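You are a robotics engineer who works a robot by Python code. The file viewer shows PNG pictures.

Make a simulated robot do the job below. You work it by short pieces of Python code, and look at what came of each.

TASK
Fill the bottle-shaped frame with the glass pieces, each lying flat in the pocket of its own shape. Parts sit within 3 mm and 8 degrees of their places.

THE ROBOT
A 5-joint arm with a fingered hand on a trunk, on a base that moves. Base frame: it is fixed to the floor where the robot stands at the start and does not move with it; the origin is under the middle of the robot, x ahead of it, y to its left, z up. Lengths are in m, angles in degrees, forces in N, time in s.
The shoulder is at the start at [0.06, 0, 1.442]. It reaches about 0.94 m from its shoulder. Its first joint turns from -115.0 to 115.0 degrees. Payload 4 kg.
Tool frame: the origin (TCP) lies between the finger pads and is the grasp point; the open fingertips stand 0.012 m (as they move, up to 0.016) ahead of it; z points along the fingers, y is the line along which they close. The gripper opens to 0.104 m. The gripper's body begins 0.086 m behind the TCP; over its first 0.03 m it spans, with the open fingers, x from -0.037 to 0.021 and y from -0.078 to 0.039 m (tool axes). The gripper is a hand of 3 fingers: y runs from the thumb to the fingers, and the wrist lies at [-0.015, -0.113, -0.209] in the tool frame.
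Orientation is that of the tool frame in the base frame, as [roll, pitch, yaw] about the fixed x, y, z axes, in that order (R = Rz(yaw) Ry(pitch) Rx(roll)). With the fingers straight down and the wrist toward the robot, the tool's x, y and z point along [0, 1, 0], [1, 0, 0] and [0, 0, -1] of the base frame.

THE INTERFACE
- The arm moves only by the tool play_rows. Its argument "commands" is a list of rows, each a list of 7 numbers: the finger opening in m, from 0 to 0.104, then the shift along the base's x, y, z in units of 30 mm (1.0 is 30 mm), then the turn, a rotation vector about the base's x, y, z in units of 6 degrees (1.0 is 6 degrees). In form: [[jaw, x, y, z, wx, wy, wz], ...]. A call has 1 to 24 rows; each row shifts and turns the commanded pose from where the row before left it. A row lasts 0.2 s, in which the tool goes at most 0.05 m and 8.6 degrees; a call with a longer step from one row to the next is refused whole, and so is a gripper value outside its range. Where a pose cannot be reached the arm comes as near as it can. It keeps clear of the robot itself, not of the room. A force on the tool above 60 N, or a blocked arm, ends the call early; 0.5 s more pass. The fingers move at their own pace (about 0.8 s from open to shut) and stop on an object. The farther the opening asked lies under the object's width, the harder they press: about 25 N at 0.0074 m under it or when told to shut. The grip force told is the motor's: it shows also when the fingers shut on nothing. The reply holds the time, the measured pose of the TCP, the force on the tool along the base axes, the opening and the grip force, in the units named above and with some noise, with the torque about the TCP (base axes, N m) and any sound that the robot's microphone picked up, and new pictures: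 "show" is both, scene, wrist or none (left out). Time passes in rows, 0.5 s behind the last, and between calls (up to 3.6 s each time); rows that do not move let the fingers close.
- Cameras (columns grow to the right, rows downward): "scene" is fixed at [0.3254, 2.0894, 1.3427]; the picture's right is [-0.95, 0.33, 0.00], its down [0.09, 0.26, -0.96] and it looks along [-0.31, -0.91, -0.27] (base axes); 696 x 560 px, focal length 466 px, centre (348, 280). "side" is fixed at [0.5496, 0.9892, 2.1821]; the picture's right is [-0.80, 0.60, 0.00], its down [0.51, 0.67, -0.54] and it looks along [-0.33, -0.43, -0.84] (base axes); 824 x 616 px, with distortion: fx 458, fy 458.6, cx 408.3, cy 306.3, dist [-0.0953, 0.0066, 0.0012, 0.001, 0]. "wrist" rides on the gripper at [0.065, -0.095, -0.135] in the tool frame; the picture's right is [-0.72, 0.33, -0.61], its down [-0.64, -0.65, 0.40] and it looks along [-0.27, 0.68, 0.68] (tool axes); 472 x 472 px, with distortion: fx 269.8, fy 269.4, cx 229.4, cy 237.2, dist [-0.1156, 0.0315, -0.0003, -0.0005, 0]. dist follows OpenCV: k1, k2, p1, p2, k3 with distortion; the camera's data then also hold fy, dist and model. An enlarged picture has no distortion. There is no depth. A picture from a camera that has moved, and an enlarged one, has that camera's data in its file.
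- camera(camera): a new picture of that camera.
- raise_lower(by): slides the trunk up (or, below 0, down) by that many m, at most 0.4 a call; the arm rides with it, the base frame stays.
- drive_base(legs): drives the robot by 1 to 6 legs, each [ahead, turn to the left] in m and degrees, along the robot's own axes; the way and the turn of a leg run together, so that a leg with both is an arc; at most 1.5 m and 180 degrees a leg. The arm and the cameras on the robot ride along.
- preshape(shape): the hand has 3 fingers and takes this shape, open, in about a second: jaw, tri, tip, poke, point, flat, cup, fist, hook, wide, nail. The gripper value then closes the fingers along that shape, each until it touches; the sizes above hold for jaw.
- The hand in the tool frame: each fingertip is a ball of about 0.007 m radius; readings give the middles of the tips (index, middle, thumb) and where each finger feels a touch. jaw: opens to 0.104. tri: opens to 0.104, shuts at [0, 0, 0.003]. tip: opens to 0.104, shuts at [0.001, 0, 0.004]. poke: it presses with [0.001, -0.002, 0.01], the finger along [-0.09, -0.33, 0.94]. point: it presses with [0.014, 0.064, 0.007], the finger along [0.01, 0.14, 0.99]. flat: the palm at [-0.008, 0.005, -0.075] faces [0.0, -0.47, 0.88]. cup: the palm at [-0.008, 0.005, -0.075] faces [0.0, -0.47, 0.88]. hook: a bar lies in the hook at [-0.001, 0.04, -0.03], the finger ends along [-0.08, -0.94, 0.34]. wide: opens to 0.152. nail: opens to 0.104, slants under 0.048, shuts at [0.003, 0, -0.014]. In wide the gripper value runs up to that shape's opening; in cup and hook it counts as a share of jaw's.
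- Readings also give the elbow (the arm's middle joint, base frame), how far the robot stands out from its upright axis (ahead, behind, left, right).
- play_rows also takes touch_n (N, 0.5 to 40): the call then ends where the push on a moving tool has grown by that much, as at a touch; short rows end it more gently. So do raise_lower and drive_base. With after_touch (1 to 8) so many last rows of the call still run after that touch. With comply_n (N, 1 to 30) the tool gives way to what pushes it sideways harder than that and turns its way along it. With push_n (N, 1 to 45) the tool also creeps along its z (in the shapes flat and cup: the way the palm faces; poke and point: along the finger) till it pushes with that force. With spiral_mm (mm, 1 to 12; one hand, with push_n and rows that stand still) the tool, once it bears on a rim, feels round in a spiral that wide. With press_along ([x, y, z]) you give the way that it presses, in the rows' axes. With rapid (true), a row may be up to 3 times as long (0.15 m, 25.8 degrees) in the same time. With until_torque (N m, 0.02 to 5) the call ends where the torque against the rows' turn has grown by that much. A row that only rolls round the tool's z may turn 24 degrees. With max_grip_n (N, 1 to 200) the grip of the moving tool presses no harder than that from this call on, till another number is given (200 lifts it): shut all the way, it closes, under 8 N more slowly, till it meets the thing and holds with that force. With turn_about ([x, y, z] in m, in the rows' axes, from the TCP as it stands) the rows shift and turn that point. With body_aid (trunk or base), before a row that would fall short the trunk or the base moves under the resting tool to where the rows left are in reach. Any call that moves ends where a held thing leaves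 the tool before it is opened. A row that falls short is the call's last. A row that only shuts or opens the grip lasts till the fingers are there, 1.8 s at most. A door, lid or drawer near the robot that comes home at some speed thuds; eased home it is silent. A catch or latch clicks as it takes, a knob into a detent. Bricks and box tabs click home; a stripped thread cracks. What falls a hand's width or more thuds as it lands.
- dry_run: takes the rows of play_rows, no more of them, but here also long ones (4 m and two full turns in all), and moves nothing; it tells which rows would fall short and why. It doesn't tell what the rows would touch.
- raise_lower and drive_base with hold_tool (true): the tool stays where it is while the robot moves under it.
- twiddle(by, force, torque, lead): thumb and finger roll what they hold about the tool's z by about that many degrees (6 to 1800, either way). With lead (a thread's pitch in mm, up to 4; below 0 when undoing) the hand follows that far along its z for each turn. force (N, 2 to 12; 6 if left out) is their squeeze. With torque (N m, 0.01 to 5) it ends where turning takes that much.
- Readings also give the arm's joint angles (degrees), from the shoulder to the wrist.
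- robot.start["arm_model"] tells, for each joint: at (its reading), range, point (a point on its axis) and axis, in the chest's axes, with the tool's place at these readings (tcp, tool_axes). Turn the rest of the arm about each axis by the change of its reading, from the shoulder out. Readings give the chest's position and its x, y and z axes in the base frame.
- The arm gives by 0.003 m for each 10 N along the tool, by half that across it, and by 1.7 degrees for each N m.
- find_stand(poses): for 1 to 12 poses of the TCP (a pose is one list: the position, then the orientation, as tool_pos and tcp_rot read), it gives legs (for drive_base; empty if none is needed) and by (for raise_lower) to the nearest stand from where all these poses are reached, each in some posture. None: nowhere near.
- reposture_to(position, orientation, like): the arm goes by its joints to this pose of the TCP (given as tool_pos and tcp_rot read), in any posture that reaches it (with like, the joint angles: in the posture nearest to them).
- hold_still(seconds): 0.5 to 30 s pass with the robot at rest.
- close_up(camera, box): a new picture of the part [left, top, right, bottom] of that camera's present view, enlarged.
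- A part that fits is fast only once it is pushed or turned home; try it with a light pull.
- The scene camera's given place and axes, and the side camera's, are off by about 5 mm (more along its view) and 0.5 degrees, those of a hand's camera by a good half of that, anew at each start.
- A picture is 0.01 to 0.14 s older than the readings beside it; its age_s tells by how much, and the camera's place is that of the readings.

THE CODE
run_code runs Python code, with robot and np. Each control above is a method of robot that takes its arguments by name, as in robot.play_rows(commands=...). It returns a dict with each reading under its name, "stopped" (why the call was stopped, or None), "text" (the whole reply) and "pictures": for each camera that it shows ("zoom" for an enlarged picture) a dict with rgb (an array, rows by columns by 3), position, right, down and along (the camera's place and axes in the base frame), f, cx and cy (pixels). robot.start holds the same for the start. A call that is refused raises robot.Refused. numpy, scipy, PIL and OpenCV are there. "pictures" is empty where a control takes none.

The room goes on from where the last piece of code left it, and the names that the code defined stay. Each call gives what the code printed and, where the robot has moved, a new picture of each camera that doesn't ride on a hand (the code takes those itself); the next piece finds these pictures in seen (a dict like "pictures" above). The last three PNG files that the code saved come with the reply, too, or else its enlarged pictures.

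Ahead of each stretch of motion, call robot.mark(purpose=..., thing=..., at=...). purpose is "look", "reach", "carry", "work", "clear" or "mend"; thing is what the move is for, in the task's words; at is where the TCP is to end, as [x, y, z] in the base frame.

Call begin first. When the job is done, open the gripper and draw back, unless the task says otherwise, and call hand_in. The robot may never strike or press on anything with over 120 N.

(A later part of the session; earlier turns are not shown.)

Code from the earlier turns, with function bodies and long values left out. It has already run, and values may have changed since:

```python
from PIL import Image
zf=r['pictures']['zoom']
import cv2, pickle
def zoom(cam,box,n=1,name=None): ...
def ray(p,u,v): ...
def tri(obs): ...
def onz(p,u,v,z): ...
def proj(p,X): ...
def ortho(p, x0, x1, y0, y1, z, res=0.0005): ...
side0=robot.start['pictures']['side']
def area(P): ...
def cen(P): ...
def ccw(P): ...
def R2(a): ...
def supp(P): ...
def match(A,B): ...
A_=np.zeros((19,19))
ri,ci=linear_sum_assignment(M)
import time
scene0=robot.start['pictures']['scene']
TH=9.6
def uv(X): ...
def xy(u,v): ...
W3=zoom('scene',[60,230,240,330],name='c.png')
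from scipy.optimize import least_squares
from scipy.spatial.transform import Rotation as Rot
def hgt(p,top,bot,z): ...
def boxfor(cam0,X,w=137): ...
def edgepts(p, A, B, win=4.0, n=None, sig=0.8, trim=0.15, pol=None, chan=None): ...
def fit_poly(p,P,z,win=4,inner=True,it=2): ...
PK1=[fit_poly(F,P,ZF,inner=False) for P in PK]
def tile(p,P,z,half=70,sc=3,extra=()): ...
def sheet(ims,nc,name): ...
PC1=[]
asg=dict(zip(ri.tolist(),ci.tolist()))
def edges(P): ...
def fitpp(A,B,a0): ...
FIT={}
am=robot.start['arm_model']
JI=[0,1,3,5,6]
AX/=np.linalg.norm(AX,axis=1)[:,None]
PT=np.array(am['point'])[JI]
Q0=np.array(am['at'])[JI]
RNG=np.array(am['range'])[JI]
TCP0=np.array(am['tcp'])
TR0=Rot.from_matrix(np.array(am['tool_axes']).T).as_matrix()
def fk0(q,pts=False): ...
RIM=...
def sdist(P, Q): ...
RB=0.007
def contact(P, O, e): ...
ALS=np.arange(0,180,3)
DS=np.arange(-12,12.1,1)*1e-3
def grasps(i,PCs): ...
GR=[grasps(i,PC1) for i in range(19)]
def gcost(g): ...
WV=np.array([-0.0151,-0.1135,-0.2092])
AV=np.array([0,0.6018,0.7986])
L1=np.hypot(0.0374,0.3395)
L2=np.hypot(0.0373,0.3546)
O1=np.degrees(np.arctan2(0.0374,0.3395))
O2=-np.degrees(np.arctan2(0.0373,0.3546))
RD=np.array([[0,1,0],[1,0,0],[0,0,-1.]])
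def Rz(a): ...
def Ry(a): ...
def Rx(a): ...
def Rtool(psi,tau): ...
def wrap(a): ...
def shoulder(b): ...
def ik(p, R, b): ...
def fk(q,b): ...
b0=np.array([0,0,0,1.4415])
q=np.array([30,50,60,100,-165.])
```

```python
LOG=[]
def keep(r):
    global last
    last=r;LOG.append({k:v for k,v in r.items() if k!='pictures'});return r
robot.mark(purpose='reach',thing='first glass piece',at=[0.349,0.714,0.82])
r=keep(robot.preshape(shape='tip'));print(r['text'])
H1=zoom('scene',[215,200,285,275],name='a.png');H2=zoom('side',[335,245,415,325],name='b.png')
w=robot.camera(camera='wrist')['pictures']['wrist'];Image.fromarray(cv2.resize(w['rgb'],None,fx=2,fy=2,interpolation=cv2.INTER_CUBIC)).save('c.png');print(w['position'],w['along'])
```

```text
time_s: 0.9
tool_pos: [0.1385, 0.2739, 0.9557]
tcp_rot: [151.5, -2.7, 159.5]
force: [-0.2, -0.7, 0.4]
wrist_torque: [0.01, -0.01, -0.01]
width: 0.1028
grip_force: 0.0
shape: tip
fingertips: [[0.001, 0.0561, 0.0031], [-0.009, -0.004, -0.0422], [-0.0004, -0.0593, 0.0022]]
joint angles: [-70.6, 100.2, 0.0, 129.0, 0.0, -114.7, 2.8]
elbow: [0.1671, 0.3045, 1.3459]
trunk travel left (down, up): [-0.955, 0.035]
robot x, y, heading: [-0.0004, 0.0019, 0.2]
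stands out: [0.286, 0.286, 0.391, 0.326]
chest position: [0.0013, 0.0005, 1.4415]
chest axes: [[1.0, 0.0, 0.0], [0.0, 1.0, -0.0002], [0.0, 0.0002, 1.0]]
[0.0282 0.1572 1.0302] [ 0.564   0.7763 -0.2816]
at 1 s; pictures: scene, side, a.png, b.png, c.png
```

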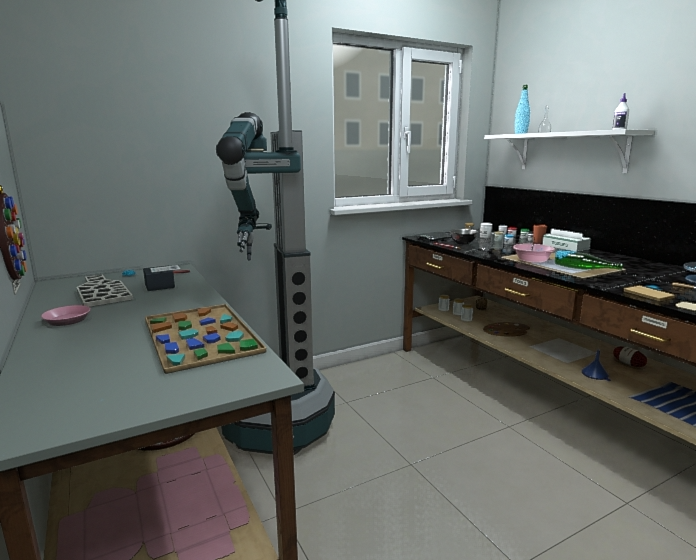

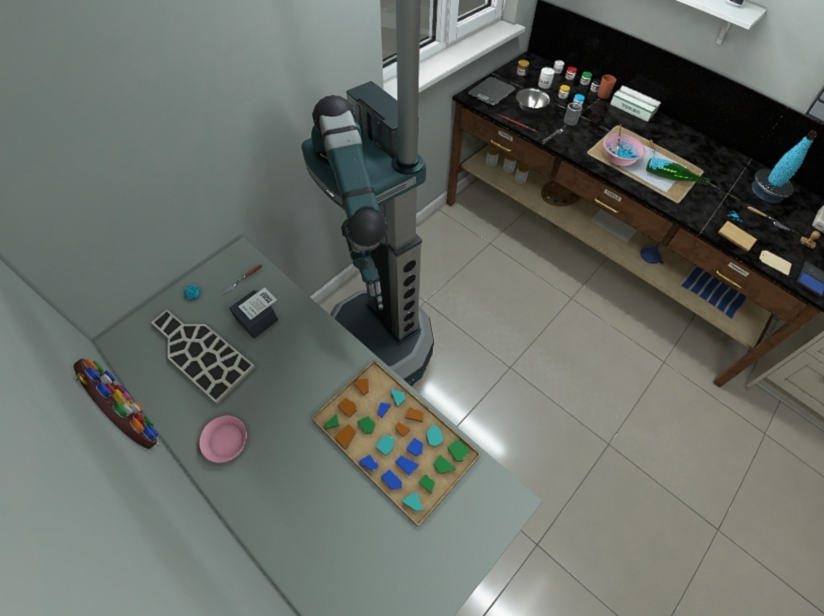

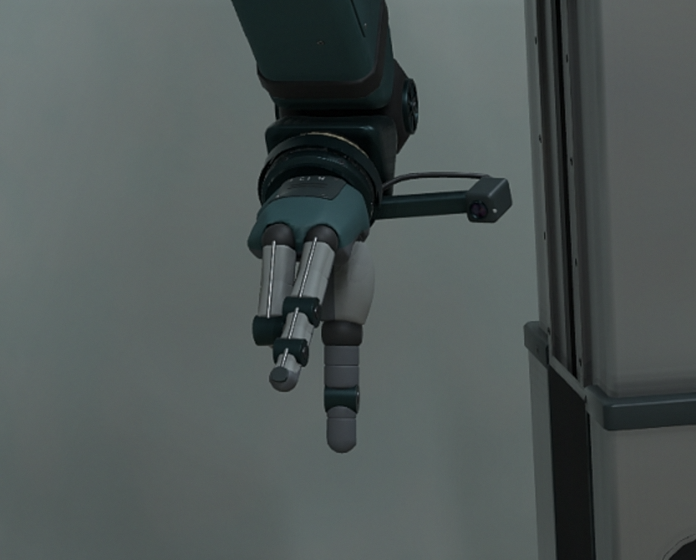

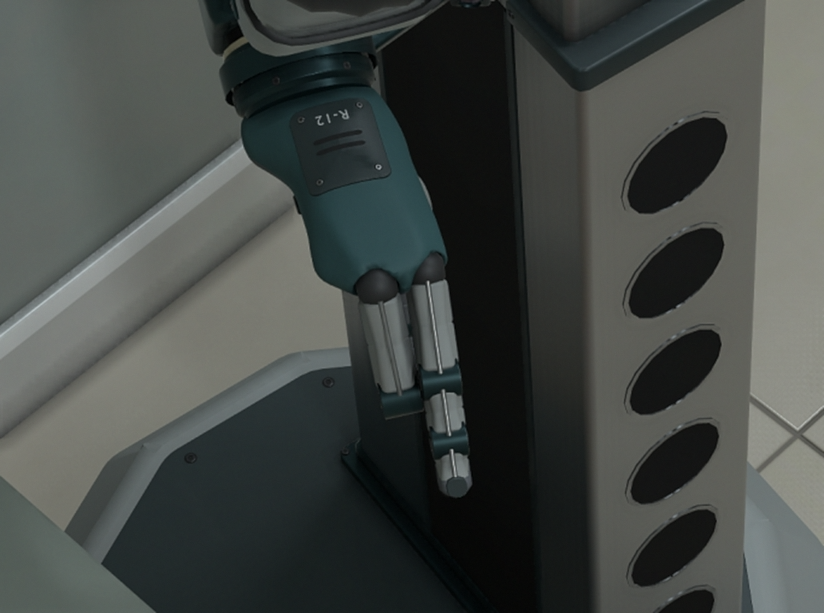

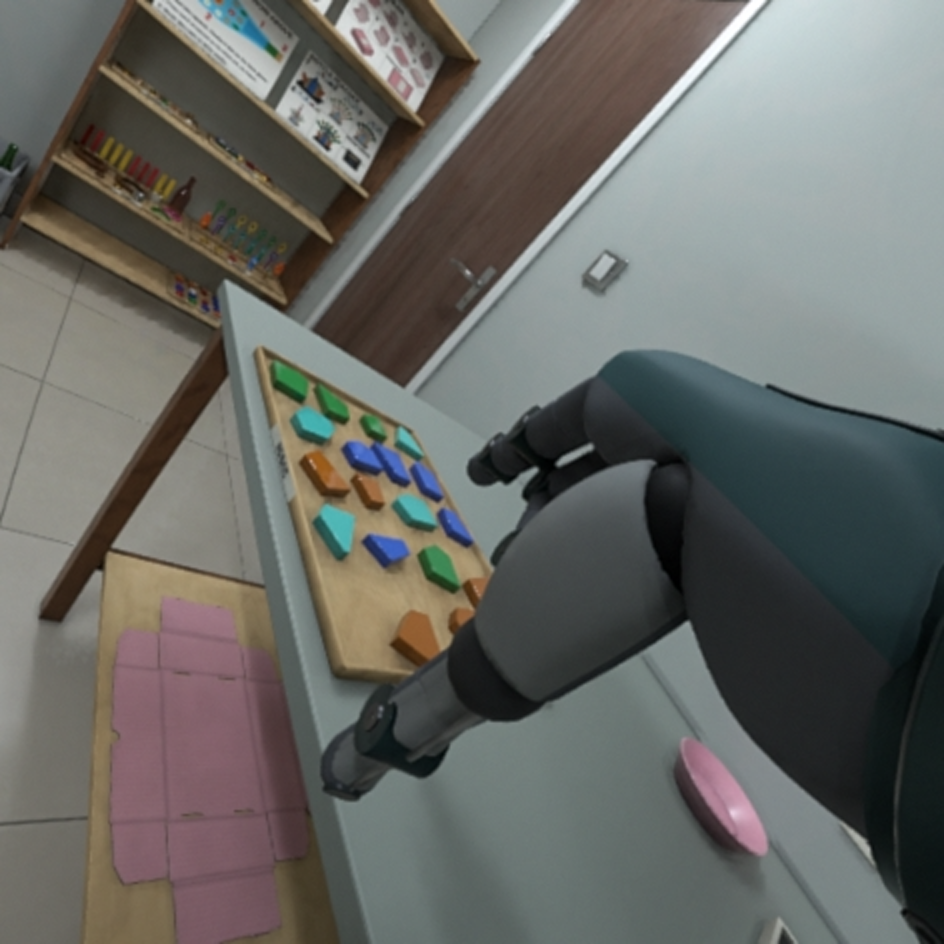

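```python
def pose_of(r): return np.array(r['tool_pos']),Rot.from_euler('xyz',r['tcp_rot'],degrees=True).as_matrix()
p_,R_=pose_of(last)
Xi=tri([(H1,284,378),(H2,455,482)])[0];Xm=tri([(H1,267,330),(H2,401,403)])[0];Xp=tri([(H1,303,308),(H2,441,380)])[0];Xd=tri([(H1,291,350),(H2,450,441)])[0]
tipw=p_+R_@np.array(last['fingertips'][0]);print('cam offset at index tip',Xi-tipw)
for n,X in(('midPIP',Xm),('idxPIP',Xp),('idxDIP',Xd)): print(n,R_.T@(X-Xi)+last['fingertips'][0])
import math
ZCH=1.08
_t=np.radians(np.arange(0,360,10));FOOT=np.c_[0.292*np.cos(_t),0.328*np.sin(_t)]
RECT=[(0.337,1.2,-0.6,0.97),(0.293,0.34,0.945,1.0),(0.293,0.34,-0.6,-0.38),(-2,2,-1,-0.47),(1.0,2,-1,3),(-2,-1.06,-1,3),(0.92,1.0,0.945,1.0)]
def base_clear(B):
    # B: n x 3 poses in table axes
    B=np.atleast_2d(B);h=np.radians(B[:,2:3]);X=B[:,0:1]+FOOT[:,0]*np.cos(h)-FOOT[:,1]*np.sin(h);Y=B[:,1:2]+FOOT[:,0]*np.sin(h)+FOOT[:,1]*np.cos(h)
    m=9
    for u0,u1,v0,v1 in RECT:
        dx=np.maximum(u0-X,X-u1);dy=np.maximum(v0-Y,Y-v1)
        m=min(m,np.where((dx>0)&(dy>0),np.hypot(dx,dy),np.maximum(dx,dy)).min())
    return m
def arc(b,s,t,f=1.0):
    s=s*f;t=t*f;h=np.radians(b[2]+t/2);c=s*np.sinc(t/360.)
    return np.stack([b[0]+c*np.cos(h),b[1]+c*np.sin(h),b[2]+t+0*c],-1)
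def pathpts(b,legs):
    P=[np.array([b[:3]],float)]
    for s,t in legs:
        n=int(max(abs(s)/0.05,abs(t)/8))+1;P.append(arc(P[-1][-1],s,t,np.arange(1,n+1)/n))
    return np.vstack(P)
def arc_to(b,S):
    # one arc that brings the shoulder to S
    h=math.radians(b[2]);dx=S[0]-b[0];dy=S[1]-b[1];x=dx*math.cos(h)+dy*math.sin(h);y=-dx*math.sin(h)+dy*math.cos(h)
    if abs(x+0.06)<1e-6: return None
    t=2*math.atan(y/(x+0.06));cx=x-0.06*math.cos(t);cy=y-0.06*math.sin(t)
    c=cx*math.cos(t/2)+cy*math.sin(t/2);return (c/np.sinc(t/2/math.pi),math.degrees(t))
def legcost(legs): return sum(1.5+math.hypot(abs(s)/0.3,abs(t)/45) for s,t in legs)
def toT(b): return np.r_[uv(b[:2]),b[2]-TH]
ZG=0.781
def wristof(c,psi,tau):
    t=math.radians(tau);e=-0.1135;f=-0.0151*math.cos(t)-0.2092*math.sin(t);up=-0.0151*math.sin(t)+0.2092*math.cos(t);p=math.radians(psi)
    return np.array([c[0]+e*math.cos(p)-f*math.sin(p),c[1]+e*math.sin(p)+f*math.cos(p)]),ZG+up,psi+math.degrees(math.atan2(0.7986*math.sin(t),0.6018))
DMAX=0.680;DMIN=0.30
def rho_rng(zw): dz=ZCH-zw;return math.sqrt(DMIN**2-min(dz,0.0)**2),math.sqrt(DMAX**2-dz*dz)
def flip_ok(rho,zw,tau):
    d=math.hypot(rho,ZCH-zw);be=math.acos((d*d-L1*L1-L2*L2)/(2*L1*L2));a1=math.atan2(rho,zw-ZCH)-math.atan2(L2*math.sin(be),L1+L2*math.cos(be))
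    pit=180+math.degrees(math.acos(0.7986*math.cos(math.radians(tau))))
    return abs(tau)>=6.5 and pit-(math.degrees(a1+be)-O2)<112
def tau_for(c,psi,S,flip):
    ts=np.arange(-42,42.1,3);e=[]
    for t in ts:
        W,zw,a=wristof(c,psi,t);d=W-S;e.append(wrap(a+180*flip-math.degrees(math.atan2(d[1],d[0]))))
    e=np.array(e);k=np.where((e[:-1]*e[1:]<=0)&(np.abs(e[:-1])<30))[0]
    if len(k)==0: return None
    k=k[0];return ts[k]+3*e[k]/(e[k]-e[k+1])
def Sof(b): return np.array([b[0]+0.06*math.cos(math.radians(b[2])),b[1]+0.06*math.sin(math.radians(b[2]))])
def target_xf(i):
    w=FIT[i];return w[0],cen(PC1[i]),cen(PK1[asg[i]])+w[1:3]*1e-3
def placed_poly(i):
    a,ca,cb=target_xf(i);return (PC1[i]-ca)@R2(a).T+cb
def moves_to(b,W,az,r0,r1,rng,two):
    rho=r1-(r1-r0)*rng.random()**2;S=W-rho*np.array([math.cos(math.radians(az)),math.sin(math.radians(az))])
    legs=[];bb=b
    if two:
        l=(0.,rng.uniform(-120,120)) if rng.random()<0.35 else (rng.uniform(-1.3,1.3),rng.normal(0,40))
        legs.append(l);bb=arc(b,*l)
    l=arc_to(bb,S)
    if l is None or abs(l[0])>1.5 or abs(l[1])>150: return None
    legs.append(l);bb=arc(bb,*l)
    if abs(wrap(az-bb[2]))>106: return None
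    return legs,bb,rho
MARG=0.018
def taucost(tau): return (tau/22)**2*(1.5 if tau<0 else 1.0)
def plan(i,b,left,done,n=6000,seed=0,taumax=36,gmax=3.0,endcost=None):
    rng=np.random.default_rng(seed);th,ca,cb=target_xf(i);G=[]
    nb=[placed_poly(j) for j in done]
    for g in GR[i]:
        cl=min(g['cl'][19],min([g['cl'][j] for j in left if j!=i]+[1]))
        if cl<0.003: continue
        c=gcost(g)+max(0,0.005-cl)/0.002
        if c>gmax: continue
        Bf=(np.array([g['B1'],g['B2']])-ca)@R2(th).T+cb
        nbd=np.min([sdist(P,Bf)[0] for P in nb],0)-RB if nb else np.ones(2)
        c+=0.3*(nbd<0.002).sum()+2.0*(nbd<0.002).all()
        G.append((c,g,Bf,nbd,cl))
    if not G: return []
    pr=np.exp(-np.array([x[0] for x in G])*1.5);pr/=pr.sum();out=[];best=1e9
    for it in range(n):
        gc,g,Bf,nbd,cl=G[rng.choice(len(G),p=pr)]
        psf=(g['al']+th-TH+110)%180-110;pst=psf-th
        ct=uv((g['B1']+g['B2'])/2);cf=uv(Bf.mean(0));flip=int(rng.random()<0.5)
        if rng.random()<0.12:
            tau=tau_for(ct,pst,Sof(b),flip)
            if tau is None or abs(tau)>taumax: continue
            W,zw,a=wristof(ct,pst,tau);a+=180*flip;rho=np.linalg.norm(W-Sof(b));r0,r1=rho_rng(zw)
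            if not(r0<rho<r1) or abs(wrap(a-b[2]))>108: continue
            l1,b1=[],b
        else:
            tau=rng.uniform(-taumax,taumax);W,zw,a=wristof(ct,pst,tau);a+=180*flip;r0,r1=rho_rng(zw)
            m=moves_to(b,W,a,r0+0.02,r1-0.015,rng,rng.random()<0.5)
            if m is None: continue
            l1,b1,rho=m
        if flip and not flip_ok(rho,zw,tau): continue
        c=gc*3+taucost(tau)*2+legcost(l1)+3*flip
        if c>best+1 or base_clear(b1)<MARG: continue
        if l1 and base_clear(pathpts(b,l1)[1:])<MARG: continue
        W,zw,af=wristof(cf,psf,tau);r0,r1=rho_rng(zw)
        d=W-Sof(b1);mis=wrap(af-math.degrees(math.atan2(d[1],d[0])));opts=[]
        if abs(mis)<5 and np.linalg.norm(d)<r1 and abs(wrap(af-b1[2]))<108: opts.append(([],b1,np.linalg.norm(d),mis))
        for k in range(14):
            mis=0 if k%2 else rng.uniform(-5,5)
            m=moves_to(b1,W,af-mis,0.45,r1-0.008,rng,k>5)
            if m: opts.append((*m,mis))
        for l2,b2,rf,mis in opts:
            cc=c+legcost(l2)+(mis/2.5)**2+(endcost(b2) if endcost else (wrap(b2[2]+70)/50)**2)
            if cc>best+1 or base_clear(b2)<MARG or (l2 and base_clear(pathpts(b1,l2)[1:])<MARG): continue
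            best=min(best,cc);out.append(dict(i=i,cost=cc,g=g,gc=gc,tau=tau,flip=flip,pst=pst,psf=psf,l1=l1,l2=l2,b1=b1,b2=b2,at=wrap(a),af=af,rt=rho,rf=rf,mis=mis,nbd=nbd,cl=cl))
    return sorted(out,key=lambda o:o['cost'])
def show(o): print('p%d cost %.1f g %.1f(a%.0f off%.0f vm%.0f cl%.0f) tau %.0f flip %d psf %.0f az %.0f/%.0f rho %.2f/%.2f mis %.1f'%(o['i'],o['cost'],o['gc'],o['g']['a'],o['g']['off']*1e3,o['g']['vm']*1e3,o['cl']*1e3,o['tau'],o['flip'],o['psf'],o['at'],o['af'],o['rt'],o['rf'],o['mis']),np.round(o['l1'],2).tolist(),np.round(o['b1'],2),np.round(o['l2'],2).tolist(),np.round(o['b2'],2))
t0=time.time()
for i in range(19):
    o=plan(i,np.array([0,0,-TH]),range(19),[],n=3000)
    show(o[0]) if o else print(i,'none')
print(time.time()-t0)
```

```text
cam offset at index tip [-0.0086 -0.0063 -0.0085]
midPIP [-0.0126  0.0379 -0.029 ]
idxPIP [ 0.0063  0.0435 -0.0378]
idxDIP [ 0.0031  0.0511 -0.0133]
0 none
1 none
2 none
3 none
4 none
5 none
p6 cost 10.4 g 0.1(a7 off0 vm14 cl9) tau -1 flip 0 psf 5 az -5/3 rho 0.66/0.66 mis 0.0 [[0.0, -28.99], [-0.69, -46.55]] [ -0.32   0.59 -85.14] [[0.65, 25.91]] [ -0.12  -0.03 -59.23]
7 none
p8 cost 6.5 g 0.2(a5 off2 vm7 cl18) tau -23 flip 0 psf 3 az 59/-25 rho 0.64/0.60 mis 0.0 [] [ 0.   0.  -9.6] [[0.0, -33.09]] [  0.    -0.   -42.69]
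p9 cost 26.2 g 0.4(a2 off4 vm17 cl13) tau -8 flip 1 psf 7 az -8/-4 rho 0.65/0.66 mis 0.0 [[-0.71, 18.23], [1.06, 81.43]] [-0.07  0.75 90.06] [[-0.75, -17.72]] [-0.19  0.01 72.34]
p10 cost 21.2 g 0.5(a2 off4 vm16 cl9) tau -8 flip 1 psf 7 az -2/-3 rho 0.65/0.66 mis -0.0 [[-0.71, 18.23], [0.88, 74.4]] [-0.14  0.59 83.02] [[-0.37, -82.32], [0.4, -83.59]] [ -0.12   0.12 -82.88]
p11 cost 23.6 g 0.4(a11 off1 vm16 cl11) tau 32 flip 1 psf -77 az 41/-42 rho 0.59/0.55 mis -4.0 [[-0.71, -11.62], [0.72, 56.98]] [ 0.    0.28 35.77] [] [ 0.    0.28 35.77]
p12 cost 7.1 g 0.6(a13 off0 vm8 cl15) tau 5 flip 0 psf -6 az 27/-0 rho 0.65/0.65 mis 0.0 [[-0.36, -29.47]] [ -0.33   0.15 -39.07] [[0.24, -22.04]] [ -0.17  -0.04 -61.12]
p13 cost 10.9 g 1.6(a19 off4 vm7 cl6) tau -17 flip 0 psf 10 az 35/-12 rho 0.47/0.61 mis 0.0 [[-0.17, -30.38]] [ -0.15   0.07 -39.98] [[0.08, -24.43]] [ -0.11   0.01 -64.41]
p14 cost 19.1 g 1.4(a4 off1 vm3 cl14) tau -23 flip 0 psf 6 az 62/-21 rho 0.42/0.66 mis 0.0 [] [ 0.   0.  -9.6] [[-0.78, -26.9], [0.58, 60.98]] [-0.16  0.25 24.47]
p15 cost 6.9 g 0.2(a7 off2 vm20 cl10) tau 8 flip 0 psf 0 az 34/11 rho 0.65/0.63 mis 0.0 [[-0.38, -25.95]] [ -0.35   0.14 -35.55] [[0.43, -13.36]] [ -0.03  -0.14 -48.91]
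p16 cost 13.0 g 0.0(a2 off0 vm14 cl11) tau -3 flip 0 psf -8 az -37/-11 rho 0.46/0.67 mis 0.0 [[-0.24, -67.33], [-0.91, -33.67]] [  -0.1     1.05 -110.6 ] [[1.03, 42.21]] [ -0.09   0.04 -68.38]
p17 cost 18.5 g 0.1(a6 off0 vm13 cl10) tau -16 flip 1 psf 0 az -24/-20 rho 0.64/0.65 mis -1.4 [[0.0, -35.77], [-1.08, -84.09]] [  -0.04    0.98 -129.46] [[0.92, 82.04]] [ -0.02   0.13 -47.42]
18 none
20.800260305404663
at 1 s; pictures: none, as the robot has not moved
```

```python
def best_stand(W,az,r0,r1,flip,zw,tau):
    res=[]
    for rho in np.linspace(r1,r0,7):
        if flip and not flip_ok(rho,zw,tau): continue
        S=W-rho*R2(az)[:,0]
        for dh in(0,-45,45,-90,90):
            bb=np.r_[S-0.06*R2(az+dh)[:,0],az+dh]
            if base_clear(bb)>MARG: res.append(bb)
    return min(res,key=lambda bb:np.hypot(bb[0],bb[1]-0.2)) if res else None
for i in [0,1,2,3,4,5,7,11,14,18]:
    th,ca,cb=target_xf(i);bestg={}
    for g in GR[i]:
        if g['cl'][19]<0.003 or gcost(g)>3: continue
        k=g['al']//6
        if k not in bestg or gcost(g)<gcost(bestg[k]): bestg[k]=g
    res=[]
    for g in bestg.values():
        Bf=(np.array([g['B1'],g['B2']])-ca)@R2(th).T+cb;psf=(g['al']+th-TH+110)%180-110
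        for tau in range(-49,50,7):
            W,zw,af=wristof(uv(Bf.mean(0)),psf,tau);r0,r1=rho_rng(zw)
            for mis in(0,-4,4,-8,8):
                b2=best_stand(W,af-mis,0.4,r1,0,zw,tau)
                if b2 is None: continue
                for flip in(0,1):
                    Wt,zw,a=wristof(uv((g['B1']+g['B2'])/2),psf-th,tau);b1=best_stand(Wt,a+180*flip,r0,r1,flip,zw,tau)
                    if b1 is not None: res.append((3*gcost(g)+2*taucost(tau)+(mis/2.5)**2+np.linalg.norm((b1-b2)[:2])*7,gcost(g),psf,tau,mis,flip,b1,b2))
    res.sort(key=lambda x:x[0]);print('piece',i,len(res));seenk=set()
    for r in res:
        k=(r[5],round(r[2]/30))
        if k not in seenk: seenk.add(k);print('   %.1f g%.1f psf %.0f tau %d mis %d flip %d'%r[:6],r[6].round(2),r[7].round(2))
```

```text
piece 0 98
   9.9 g2.1 psf -34 tau 7 mis 0 flip 0 [-0.07  0.6  95.59] [  -0.03    0.13 -114.49]
   15.1 g1.3 psf 35 tau -35 mis 0 flip 0 [ -0.07   0.37 118.12] [ -0.02  -0.13 -91.95]
piece 1 103
   11.0 g0.7 psf -42 tau 7 mis 0 flip 0 [  0.6    1.29 -57.41] [-0.    0.19 12.13]
   11.6 g0.8 psf -45 tau 7 mis 0 flip 0 [  0.66   1.34 -60.41] [0.02 0.23 9.13]
   40.2 g1.6 psf 51 tau -49 mis 8 flip 0 [  0.23   1.31 -63.64] [ -0.03  -0.13 -92.1 ]
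piece 2 33
   11.4 g0.3 psf -1 tau 0 mis 0 flip 0 [  0.6    1.28 -96.6 ] [ -0.02  -0.09 -91.18]
piece 3 0
piece 4 3
   21.8 g1.4 psf -92 tau 49 mis -4 flip 0 [-0.02  1.03 -9.56] [0.01 0.31 2.15]
piece 5 17
   9.0 g0.2 psf -80 tau 35 mis 0 flip 1 [ 0.01  0.08 -2.32] [0.02 0.56 2.77]
   9.0 g0.8 psf -71 tau 28 mis 0 flip 1 [0.02 0.03 1.32] [-0.    0.51  6.42]
piece 7 229
   10.7 g0.6 psf -15 tau 0 mis 0 flip 0 [  0.42   1.33 -45.6 ] [  -0.02    0.15 -105.13]
   11.4 g0.5 psf 6 tau -7 mis 0 flip 0 [  0.3    1.33 -78.79] [ -0.01  -0.   -93.32]
   21.3 g1.9 psf -78 tau 42 mis 0 flip 0 [  0.67   1.32 -22.  ] [0.02 0.3  8.47]
   41.3 g2.2 psf 63 tau -49 mis 8 flip 0 [  0.03   1.2  -12.64] [ -0.04  -0.16 -80.18]
piece 11 198
   5.2 g0.2 psf -80 tau 28 mis 0 flip 1 [ -0.02   0.25 124.32] [ 0.01  0.45 41.52]
   5.8 g0.7 psf -74 tau 21 mis 0 flip 1 [ -0.03   0.24 123.83] [ 0.01  0.49 -3.97]
   11.2 g0.2 psf 13 tau -7 mis 0 flip 0 [  0.4    1.33 -48.79] [ -0.03  -0.09 -86.59]
   11.4 g1.9 psf 1 tau -28 mis 0 flip 1 [0.02 0.13 6.48] [-0.02  0.23 58.67]
   11.8 g0.3 psf 16 tau -7 mis 0 flip 0 [  0.36   1.33 -45.79] [ -0.03  -0.13 -83.59]
piece 14 25
   8.7 g1.4 psf 6 tau -21 mis 0 flip 0 [ 0.02 -0.04 18.97] [ -0.01   0.21 -19.53]
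piece 18 30
   12.2 g0.7 psf -78 tau 35 mis 0 flip 1 [ -0.02   1.14 354.68] [0.02 0.42 4.41]
   12.7 g1.5 psf -72 tau 28 mis 0 flip 1 [ -0.     1.1  355.32] [0.03 0.4  5.06]
at 1 s; pictures: none, as the robot has not moved
```

```python
R0=np.array([[0,-0.7986,0.6018],[1,0,0],[0,0.6018,0.7986]]);R0=Rot.from_matrix(R0).as_matrix()
def base_of(r):
    ax=r['chest axes'][0];c=r['chest position'];return np.array([c[0],c[1],np.degrees(np.arctan2(ax[1],ax[0])),c[2]])
def Rfrom(p,pit,q7,b):
    S=shoulder(b);Rl=Ry(pit)@Rz(q7)@R0;wl=Rl@WV;d=p-S
    az=np.degrees(np.arctan2(d[1],d[0])+np.arcsin(np.clip(-(-wl[1])/np.hypot(d[0],d[1]),-1,1)))
    return Rz(az)@Rl
def pq(p,R,b):
    W=p+R@WV-shoulder(b);az=np.degrees(np.arctan2(W[1],W[0]));Rl=Rz(-az)@R;a=Rl@AV;pit=np.degrees(np.arctan2(a[0],a[2]))%360
    xl=Ry(-pit)@Rl[:,0];return pit,np.degrees(np.arctan2(-xl[0],xl[1]))
def sstep(x): x=np.clip(x,0,1);return x*x*(3-2*x)
def swing(pA,RA,pB,RB_,b,hA=0.0,hB=0.0,N=240):
    # Bezier in cylinder coordinates round the shoulder: leaves A upward by hA, comes down to B from hB
    S=shoulder(b);dA=pA-S;dB=pB-S
    aA=wrap(np.degrees(np.arctan2(dA[1],dA[0]))-b[2]);aB=wrap(np.degrees(np.arctan2(dB[1],dB[0]))-b[2]);rA=np.hypot(*dA[:2]);rB=np.hypot(*dB[:2])
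    qa=pq(pA,RA,b);qb=pq(pB,RB_,b);out=[]
    eA=Rot.from_matrix(RA@Rfrom(pA,*qa,b).T).as_rotvec();eB=Rot.from_matrix(RB_@Rfrom(pB,*qb,b).T).as_rotvec()
    for s in np.linspace(0,1,N):
        w=[(1-s)**3,3*s*(1-s)**2,3*s*s*(1-s),s**3]
        z=w[0]*pA[2]+w[1]*(pA[2]+hA)+w[2]*(pB[2]+hB)+w[3]*pB[2]
        f=s**3*(10-15*s+6*s*s)
        a=np.radians(b[2]+aA+(aB-aA)*f);r=rA+(rB-rA)*f;p=np.array([S[0]+r*np.cos(a),S[1]+r*np.sin(a),z])
        R=Rfrom(p,qa[0]+(qb[0]-qa[0])*f,qa[1]+(qb[1]-qa[1])*f,b)
        out.append((p,Rot.from_rotvec(eA*(1-f)+eB*f).as_matrix()@R))
    return out
def line(pA,RA,pB,RB_,N=40):
    rv=Rot.from_matrix(RB_@RA.T).as_rotvec()
    return [(pA+(pB-pA)*s,Rot.from_rotvec(rv*s).as_matrix()@RA) for s in np.linspace(0,1,N)]
def to_rows(path,w0,w1=None,vp=0.044,vr=8.0,wspan=(0.3,0.8),ramp=(0.3,0.65)):
    P=np.array([p for p,R in path]);RR=Rot.from_matrix(np.array([R for p,R in path]))
    dt=np.maximum(np.linalg.norm(np.diff(P,axis=0),axis=1)/vp,np.degrees((RR[1:]*RR[:-1].inv()).magnitude())/vr)+1e-9;T=np.r_[0,np.cumsum(dt)]
    n=1
    while True:
        wt=np.array([min(([*ramp]+[1]*99)[k],([*ramp]+[1]*99)[n-1-k]) for k in range(n)])
        if wt.sum()>=T[-1]: break
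        n+=1
    ts=np.r_[0,np.cumsum(wt)/wt.sum()*T[-1]];ts[-1]=T[-1]
    from scipy.spatial.transform import Slerp
    Pp=np.stack([np.interp(ts,T,P[:,k]) for k in range(3)],1);Rp=Slerp(T,RR)(np.clip(ts,0,T[-1]))
    dR=np.degrees((Rp[1:]*Rp[:-1].inv()).as_rotvec());dP=np.diff(Pp,axis=0)
    w1=w0 if w1 is None else w1
    return [[float(w0 if (k+1)/n<wspan[0] else w1),*map(float,dP[k]/0.03),*map(float,dR[k]/6)] for k in range(n)]
CAMT=np.array([0.065,-0.095,-0.135])
def check(path,b):
    qs=[ik(p,R,b)[0] for p,R in path[::4]+[path[-1]]]
    if any(q is None for q in qs): return 'OUT OF REACH'
    qs=np.array(qs);return 'q min %s max %s'%(qs.min(0).round(0),qs.max(0).round(0))+(' LIMIT' if (qs<RNG[:,0]).any() or (qs>RNG[:,1]).any() else '')
def brief(r): print('t %.1f'%r['time_s'],r['tool_pos'],r['tcp_rot'],'F',r['force'],'w',r['width'],'g',r['grip_force'],'tips',r['fingertips'][0],r['fingertips'][2],'q',r['joint angles'],'chest',base_of(r),'STOP '+str(r['stopped']) if r['stopped'] else '')
def play(rows,**kw):
    nc=-(-len(rows)//24);m=-(-len(rows)//nc)
    for k in range(0,len(rows),m):
        r=keep(robot.play_rows(commands=rows[k:k+m],**kw))
        if r['stopped']: break
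    brief(r);return r
o=plan(8,np.array([0,0,-TH]),range(19),[],n=8000,seed=1)
for x in o[:3]: show(x)
O=o[0]
g=O['g'];c=(g['B1']+g['B2'])/2+[0.008,0.006];Rg=Rtool(O['pst']+TH,O['tau']);b=base_of(last)
pH=np.r_[c,0.86+b[3]-ZCH];RH=Rfrom(pH,*pq(np.r_[c,0.79],Rg,b),b)
path=swing(*pose_of(last),pH,RH,b,hA=0.08,hB=-0.03);print(check(path,b),ik(pH,RH,b),g['w'])
rows=to_rows(path,0.104,g['w']+0.012);print(len(rows));print(robot.dry_run(commands=rows)['text'])
```

```text
p8 cost 6.5 g 0.2(a5 off2 vm7 cl18) tau -23 flip 0 psf 3 az 59/-25 rho 0.64/0.61 mis 0.0 [] [ 0.   0.  -9.6] [[0.0, -33.12]] [  0.    -0.   -42.72]
p8 cost 6.5 g 0.2(a5 off2 vm7 cl18) tau -23 flip 0 psf 3 az 59/-25 rho 0.64/0.65 mis 0.0 [] [ 0.   0.  -9.6] [[-0.04, -34.64]] [ -0.04   0.02 -44.24]
p8 cost 6.5 g 0.2(a5 off2 vm7 cl18) tau -23 flip 0 psf 3 az 59/-25 rho 0.64/0.66 mis 0.0 [] [ 0.   0.  -9.6] [[-0.05, -35.26]] [ -0.04   0.02 -44.86]
q min [ -71.   50.   57. -115.  -36.] max [-68. 100. 140.  17.   3.] LIMIT (array([-68.1092,  62.7947,  56.9874,  17.4397, -35.7321]), np.float64(9.894889097499247e-15)) 0.05894836742543154
16
would fall short: row 1, 2, 3, 4, 5, 6, 7, 8, 9, 10, 11, 12, 13, 14, 15, 16 (row 1: the arm would meet the robot's body; short by 0.01 m and 0.0 degrees; another posture of the arm reaches the last pose; with body_aid the robot looks for a place from which the rows are in reach)
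fingertips at the last pose, as now bent (base frame): [[0.353, 0.776, 1.218], [0.351, 0.713, 1.264], [0.366, 0.66, 1.22]]
at 1 s; pictures: scene, side
```

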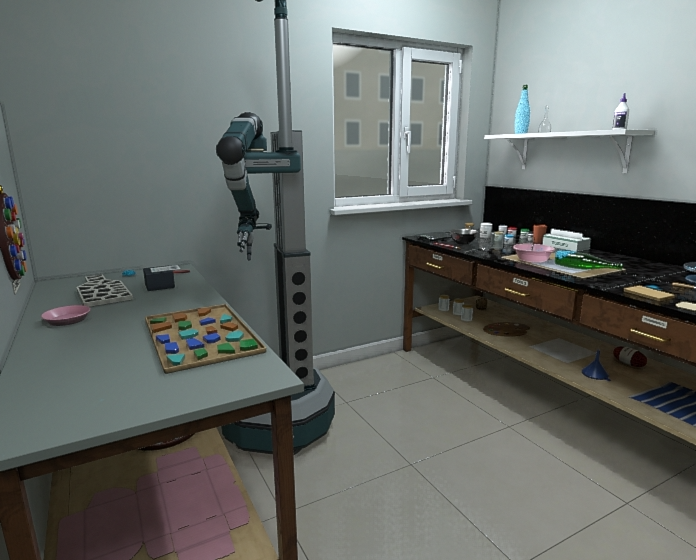

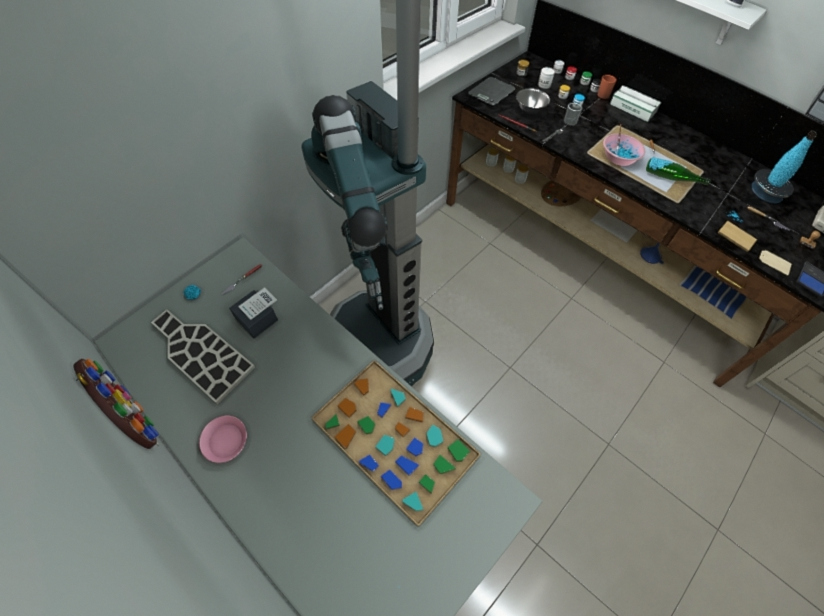

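```python
def swing(pA,RA,pB,RB_,b,hA=0.0,hB=0.0,N=240,lin=False):
    S=shoulder(b);dA=pA-S;dB=pB-S
    aA=wrap(np.degrees(np.arctan2(dA[1],dA[0]))-b[2]);aB=wrap(np.degrees(np.arctan2(dB[1],dB[0]))-b[2]);rA=np.hypot(*dA[:2]);rB=np.hypot(*dB[:2])
    qa=pq(pA,RA,b);qb=pq(pB,RB_,b);out=[]
    eA=Rot.from_matrix(RA@Rfrom(pA,*qa,b).T).as_rotvec();eB=Rot.from_matrix(RB_@Rfrom(pB,*qb,b).T).as_rotvec()
    for s in np.linspace(0,1,N):
        w=[(1-s)**3,3*s*(1-s)**2,3*s*s*(1-s),s**3]
        z=w[0]*pA[2]+w[1]*(pA[2]+hA)+w[2]*(pB[2]+hB)+w[3]*pB[2]
        f=s if lin else s**3*(10-15*s+6*s*s)
        a=np.radians(b[2]+aA+(aB-aA)*f);r=rA+(rB-rA)*f;p=np.array([S[0]+r*np.cos(a),S[1]+r*np.sin(a),z])
        R=Rfrom(p,qa[0]+(qb[0]-qa[0])*f,qa[1]+(qb[1]-qa[1])*f,b)
        out.append((p,Rot.from_rotvec(eA*(1-f)+eB*f).as_matrix()@R))
    return out
path=swing(*pose_of(last),pH,RH,b,hA=0.0,hB=-0.1,lin=True);print(check(path,b))
rows=to_rows(path,0.104,g['w']+0.012);d=robot.dry_run(commands=rows);print(d)
if 'fall short' not in d['text'] or 'no row' in d['text'].lower():
    r=play(rows);print(pH,r['text'])
```

```text
q min [ -71.   54.   57. -115.  -36.] max [-68. 100. 129.  17.   3.]
{'stopped': None, 'text': "would fall short: row 2, 3, 4, 5, 6, 7, 8, 9, 10, 11, 12, 13, 14, 15, 16 (row 2: the arm would meet the robot's body; short by 0.02 m and 2.0 degrees; another posture of the arm reaches the last pose; with body_aid the robot looks for a place from which the rows are in reach)\nfingertips at the last pose, as now bent (base frame): [[0.353, 0.776, 1.219], [0.351, 0.714, 1.264], [0.366, 0.66, 1.22]]", 'would fall short': "row 2, 3, 4, 5, 6, 7, 8, 9, 10, 11, 12, 13, 14, 15, 16 (row 2: the arm would meet the robot's body; short by 0.02 m and 2.0 degrees; another posture of the arm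 reaches the last pose; with body_aid the robot looks for a place from which the rows are in reach)", 'fingertips at the last pose, as now bent (base frame)': [[0.353, 0.776, 1.219], [0.351, 0.714, 1.264], [0.366, 0.66, 1.22]], 'pictures': {}}
at 1 s; pictures: scene, side
```

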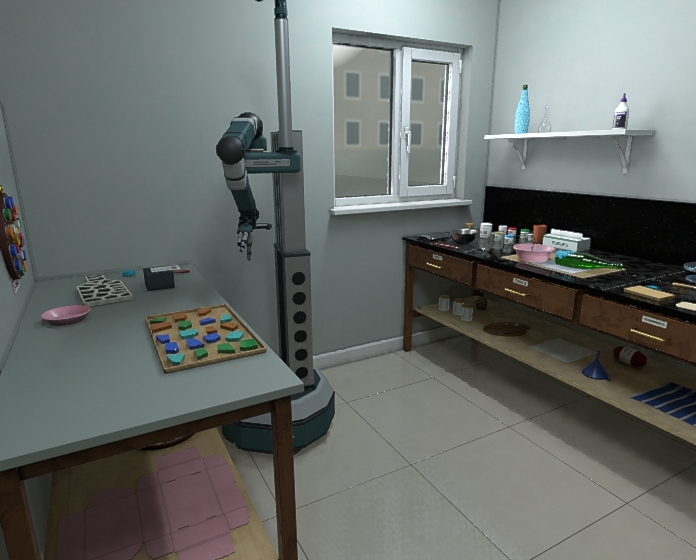

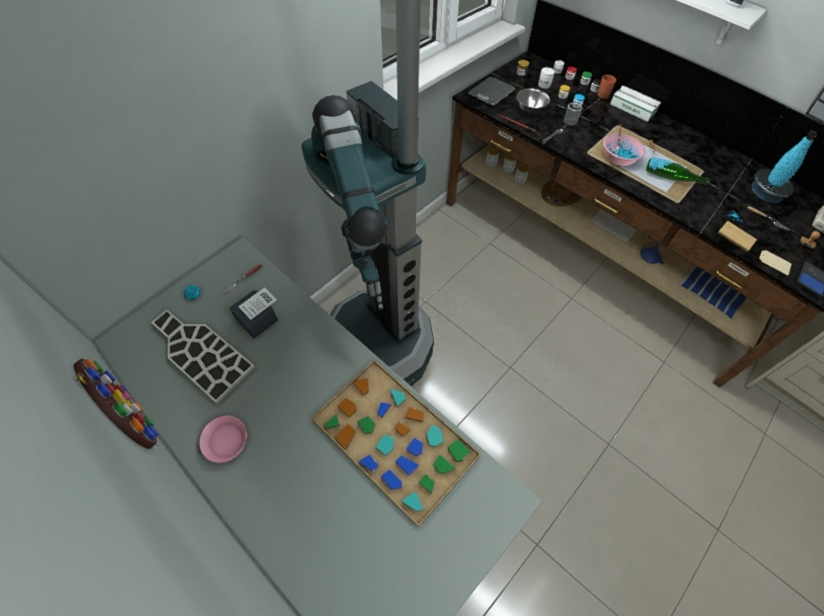

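```python
def jpath(qA,qB,b,pA,RA,pB,RB_,N=200):
    pa,Ra=fk(qA,b);pb,Rb=fk(qB,b);eA=Rot.from_matrix(RA@Ra.T).as_rotvec();eB=Rot.from_matrix(RB_@Rb.T).as_rotvec();out=[]
    for s in np.linspace(0,1,N):
        p,R=fk(qA+(qB-qA)*s,b);out.append((p+(pA-pa)*(1-s)+(pB-pb)*s,Rot.from_rotvec(eA*(1-s)+eB*s).as_matrix()@R))
    return out
pA,RA=pose_of(last)
path=jpath(ik(pA,RA,b)[0],ik(pH,RH,b)[0],b,pA,RA,pH,RH)
print(np.array([np.r_[uv(p),p[2]] for p,R in path[::20]]))
rows=to_rows(path,0.104,g['w']+0.012);d=robot.dry_run(commands=rows);print(len(rows),d['text'])
d=robot.dry_run(commands=[[0.104,0,0,0,0,0,0]]);print(d['text'])
```

```text
[[0.1822 0.247  0.9557]
 [0.2116 0.2925 0.9268]
 [0.244  0.3423 0.9097]
 [0.2784 0.3943 0.9054]
 [0.3137 0.4465 0.9146]
 [0.3487 0.4966 0.9374]
 [0.382  0.5427 0.9733]
 [0.4124 0.5827 1.0215]
 [0.4387 0.6148 1.0808]
 [0.4597 0.6375 1.1495]]
18 every row is in reach
fingertips at the last pose, as now bent (base frame): [[0.353, 0.776, 1.219], [0.351, 0.713, 1.264], [0.366, 0.66, 1.22]]
every row is in reach
fingertips at the last pose, as now bent (base frame): [[0.157, 0.322, 0.981], [0.14, 0.247, 0.991], [0.119, 0.226, 0.926]]
at 1 s; pictures: scene, side
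```

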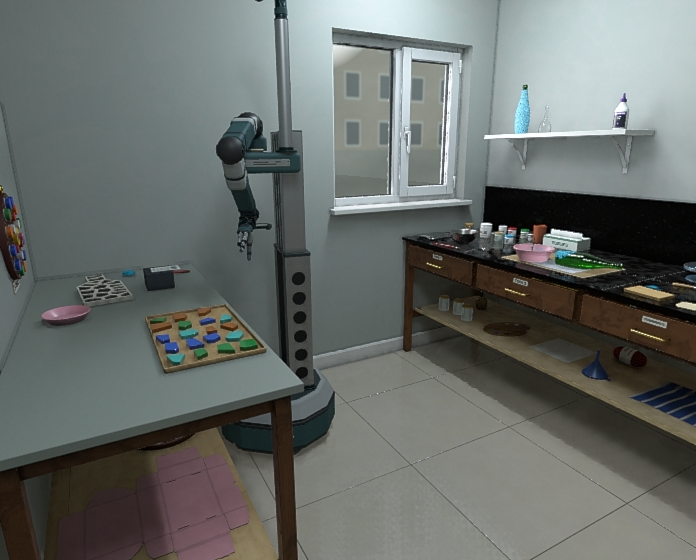

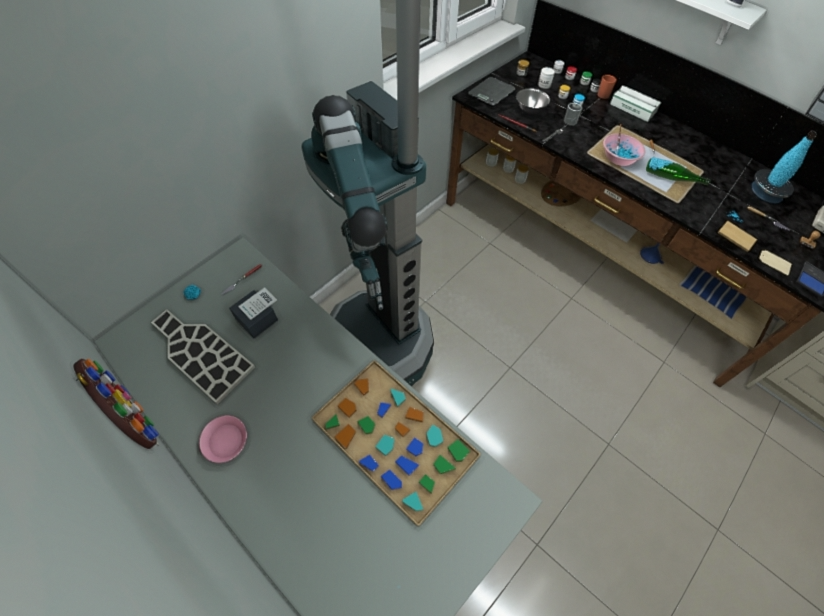

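```python
VIEWS=[]
def wview(tag,box=None,n=2):
    p=robot.camera(camera='wrist')['pictures']['wrist'] if box is None else zoom('wrist',box,n=n)
    p=dict(p);p['tag']=tag;p['r']=LOG[-1];return p
robot.mark(purpose='reach',thing='long blue glass piece',at=[float(c[0]),float(c[1]),0.79])
r=play(rows);print(pH,Rot.from_matrix(RH).as_euler('xyz',degrees=True))
v1=wview('high');v1z=wview('high',[100,130,330,360])
print(r['trunk travel left (down, up)'])
dz=ZCH-r['chest position'][2]
r=keep(robot.raise_lower(by=float(dz)));brief(r)
v2=wview('hover');v2z=wview('hover',[60,110,360,410])
Image.fromarray(v1z['rgb']).save('a.png');Image.fromarray(cv2.resize(v2['rgb'],None,fx=2,fy=2,interpolation=cv2.INTER_CUBIC)).save('b.png');Image.fromarray(v2z['rgb']).save('c.png')
print({k:v for k,v in v2z.items() if k not in('rgb','r')},v2z['rgb'].shape)
```

```text
t 5.0 [0.3615, 0.717, 1.2202] [-179.8, 23.6, -173.9] F [-0.6, -0.5, -0.1] w 0.0725 g 0.0 tips [0.0005, 0.0421, 0.004] [-0.0002, -0.0433, 0.0027] q [-67.9, 62.8, 0.0, 56.9, 0.0, 17.5, -36.2] chest [0.0014 0.0007 0.     1.4415] 
[0.359  0.719  1.2215] [-179.9104   23.3676 -174.0545]
[-0.955, 0.035]
t 10.1 [0.3612, 0.7171, 0.8607] [-179.8, 23.6, -173.9] F [0.1, -0.2, 0.0] w 0.0725 g 0.1 tips [0.0005, 0.0421, 0.004] [-0.0002, -0.0433, 0.0027] q [-67.9, 62.8, 0.0, 57.1, 0.0, 17.3, -36.1] chest [0.0008 0.0001 0.     1.0819] 
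{'position': array([0.2577, 0.6127, 0.9575]), 'right': array([0.3772, 0.3697, 0.8491]), 'down': array([ 0.813 , -0.5713, -0.1123]), 'along': array([ 0.4436,  0.7327, -0.5161]), 'f': 392.2, 'cx': 267.7, 'cy': 197.9, 'age_s': 0.054, 'tag': 'hover'} (472, 472, 3)
at 10 s; pictures: scene, side, a.png, b.png, c.png
```

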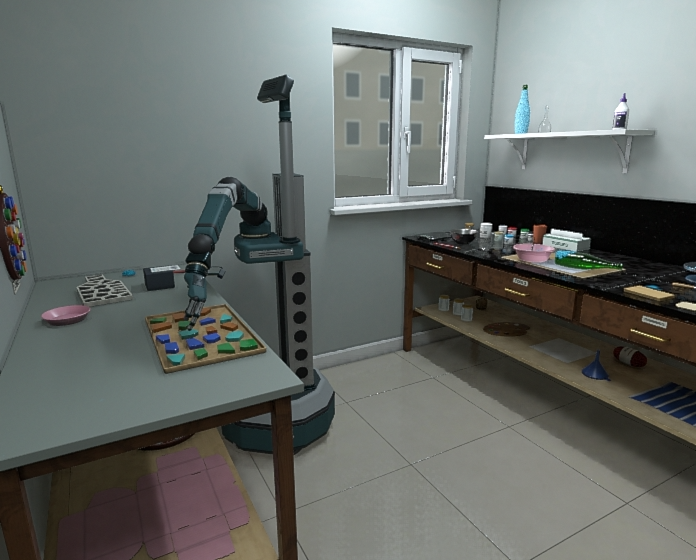

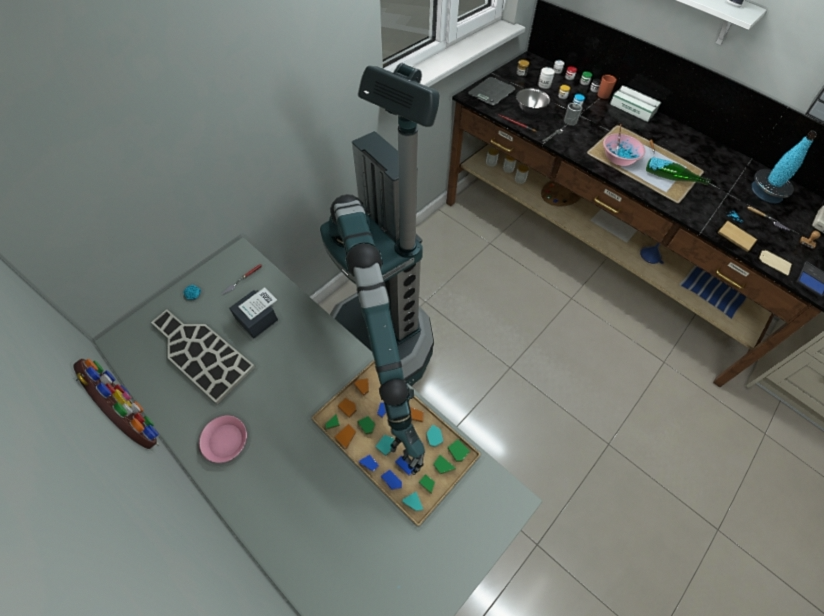

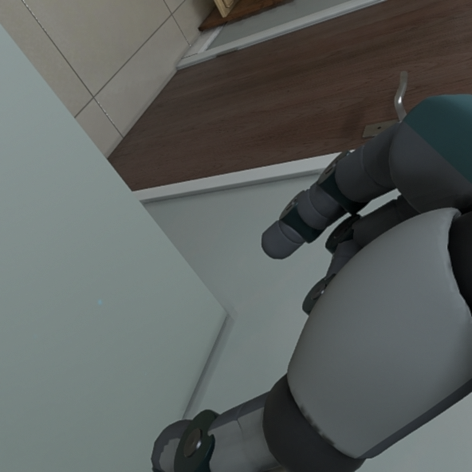

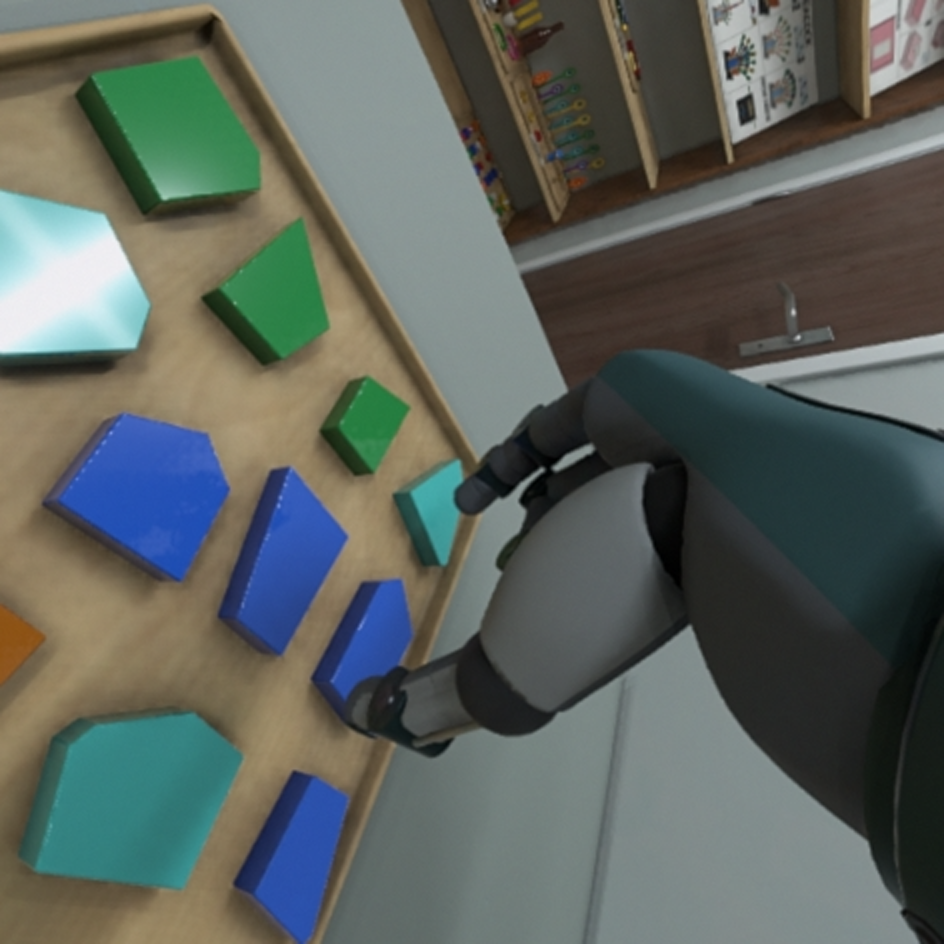

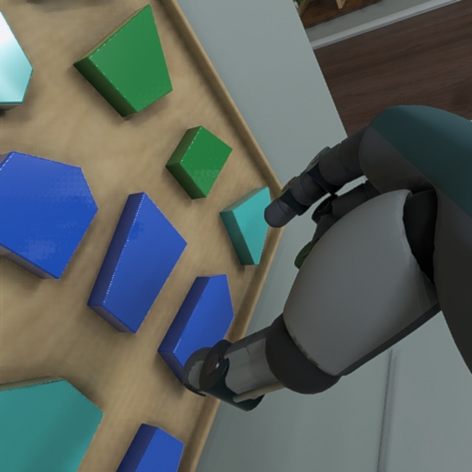

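```python
def tipsw(r): p,R=pose_of(r);return np.array([p+R@np.array(r['fingertips'][k]) for k in(0,2)])
TW=tipsw(last);print(TW)
def mark_on(p,X,sc=2,rad=0.007):
    im=cv2.resize(p['rgb'],None,fx=sc,fy=sc,interpolation=cv2.INTER_CUBIC)
    for x in np.atleast_2d(X):
        q=(proj(p,x)[0]+0.5)*sc-0.5;rr=rad*p['f']/np.linalg.norm(x-p['position'])*sc
        cv2.circle(im,tuple(np.round(q*16).astype(int)),int(rr*16),(255,255,0),1,cv2.LINE_AA,4)
    return im
cS=zoom('side',boxfor(side0,TW.mean(0),60),n=3);cC=zoom('scene',boxfor(scene0,TW.mean(0),50),n=3)
cWi=wview('i',boxfor(v2,TW[0],79),n=3);cWt=wview('t',boxfor(v2,TW[1],79),n=3)
Image.fromarray(mark_on(cS,TW,1)).save('a.png');Image.fromarray(mark_on(cC,TW,1)).save('b.png');sheet([mark_on(cWi,TW,1),mark_on(cWt,TW,1)],2,'c.png')
print(proj(cS,TW),proj(cC,TW),proj(cWi,TW[0]),proj(cWt,TW[1]))
```

```text
[[0.3579 0.7591 0.8567]
 [0.367  0.6742 0.8584]]
[[553.5585 459.3158]
 [282.5238 158.0383]] [[374.4754 355.9691]
 [327.1474 220.8041]] [[236.9686 240.0131]] [[241.7621 231.8112]]
at 10 s; pictures: a.png, b.png, c.png
```

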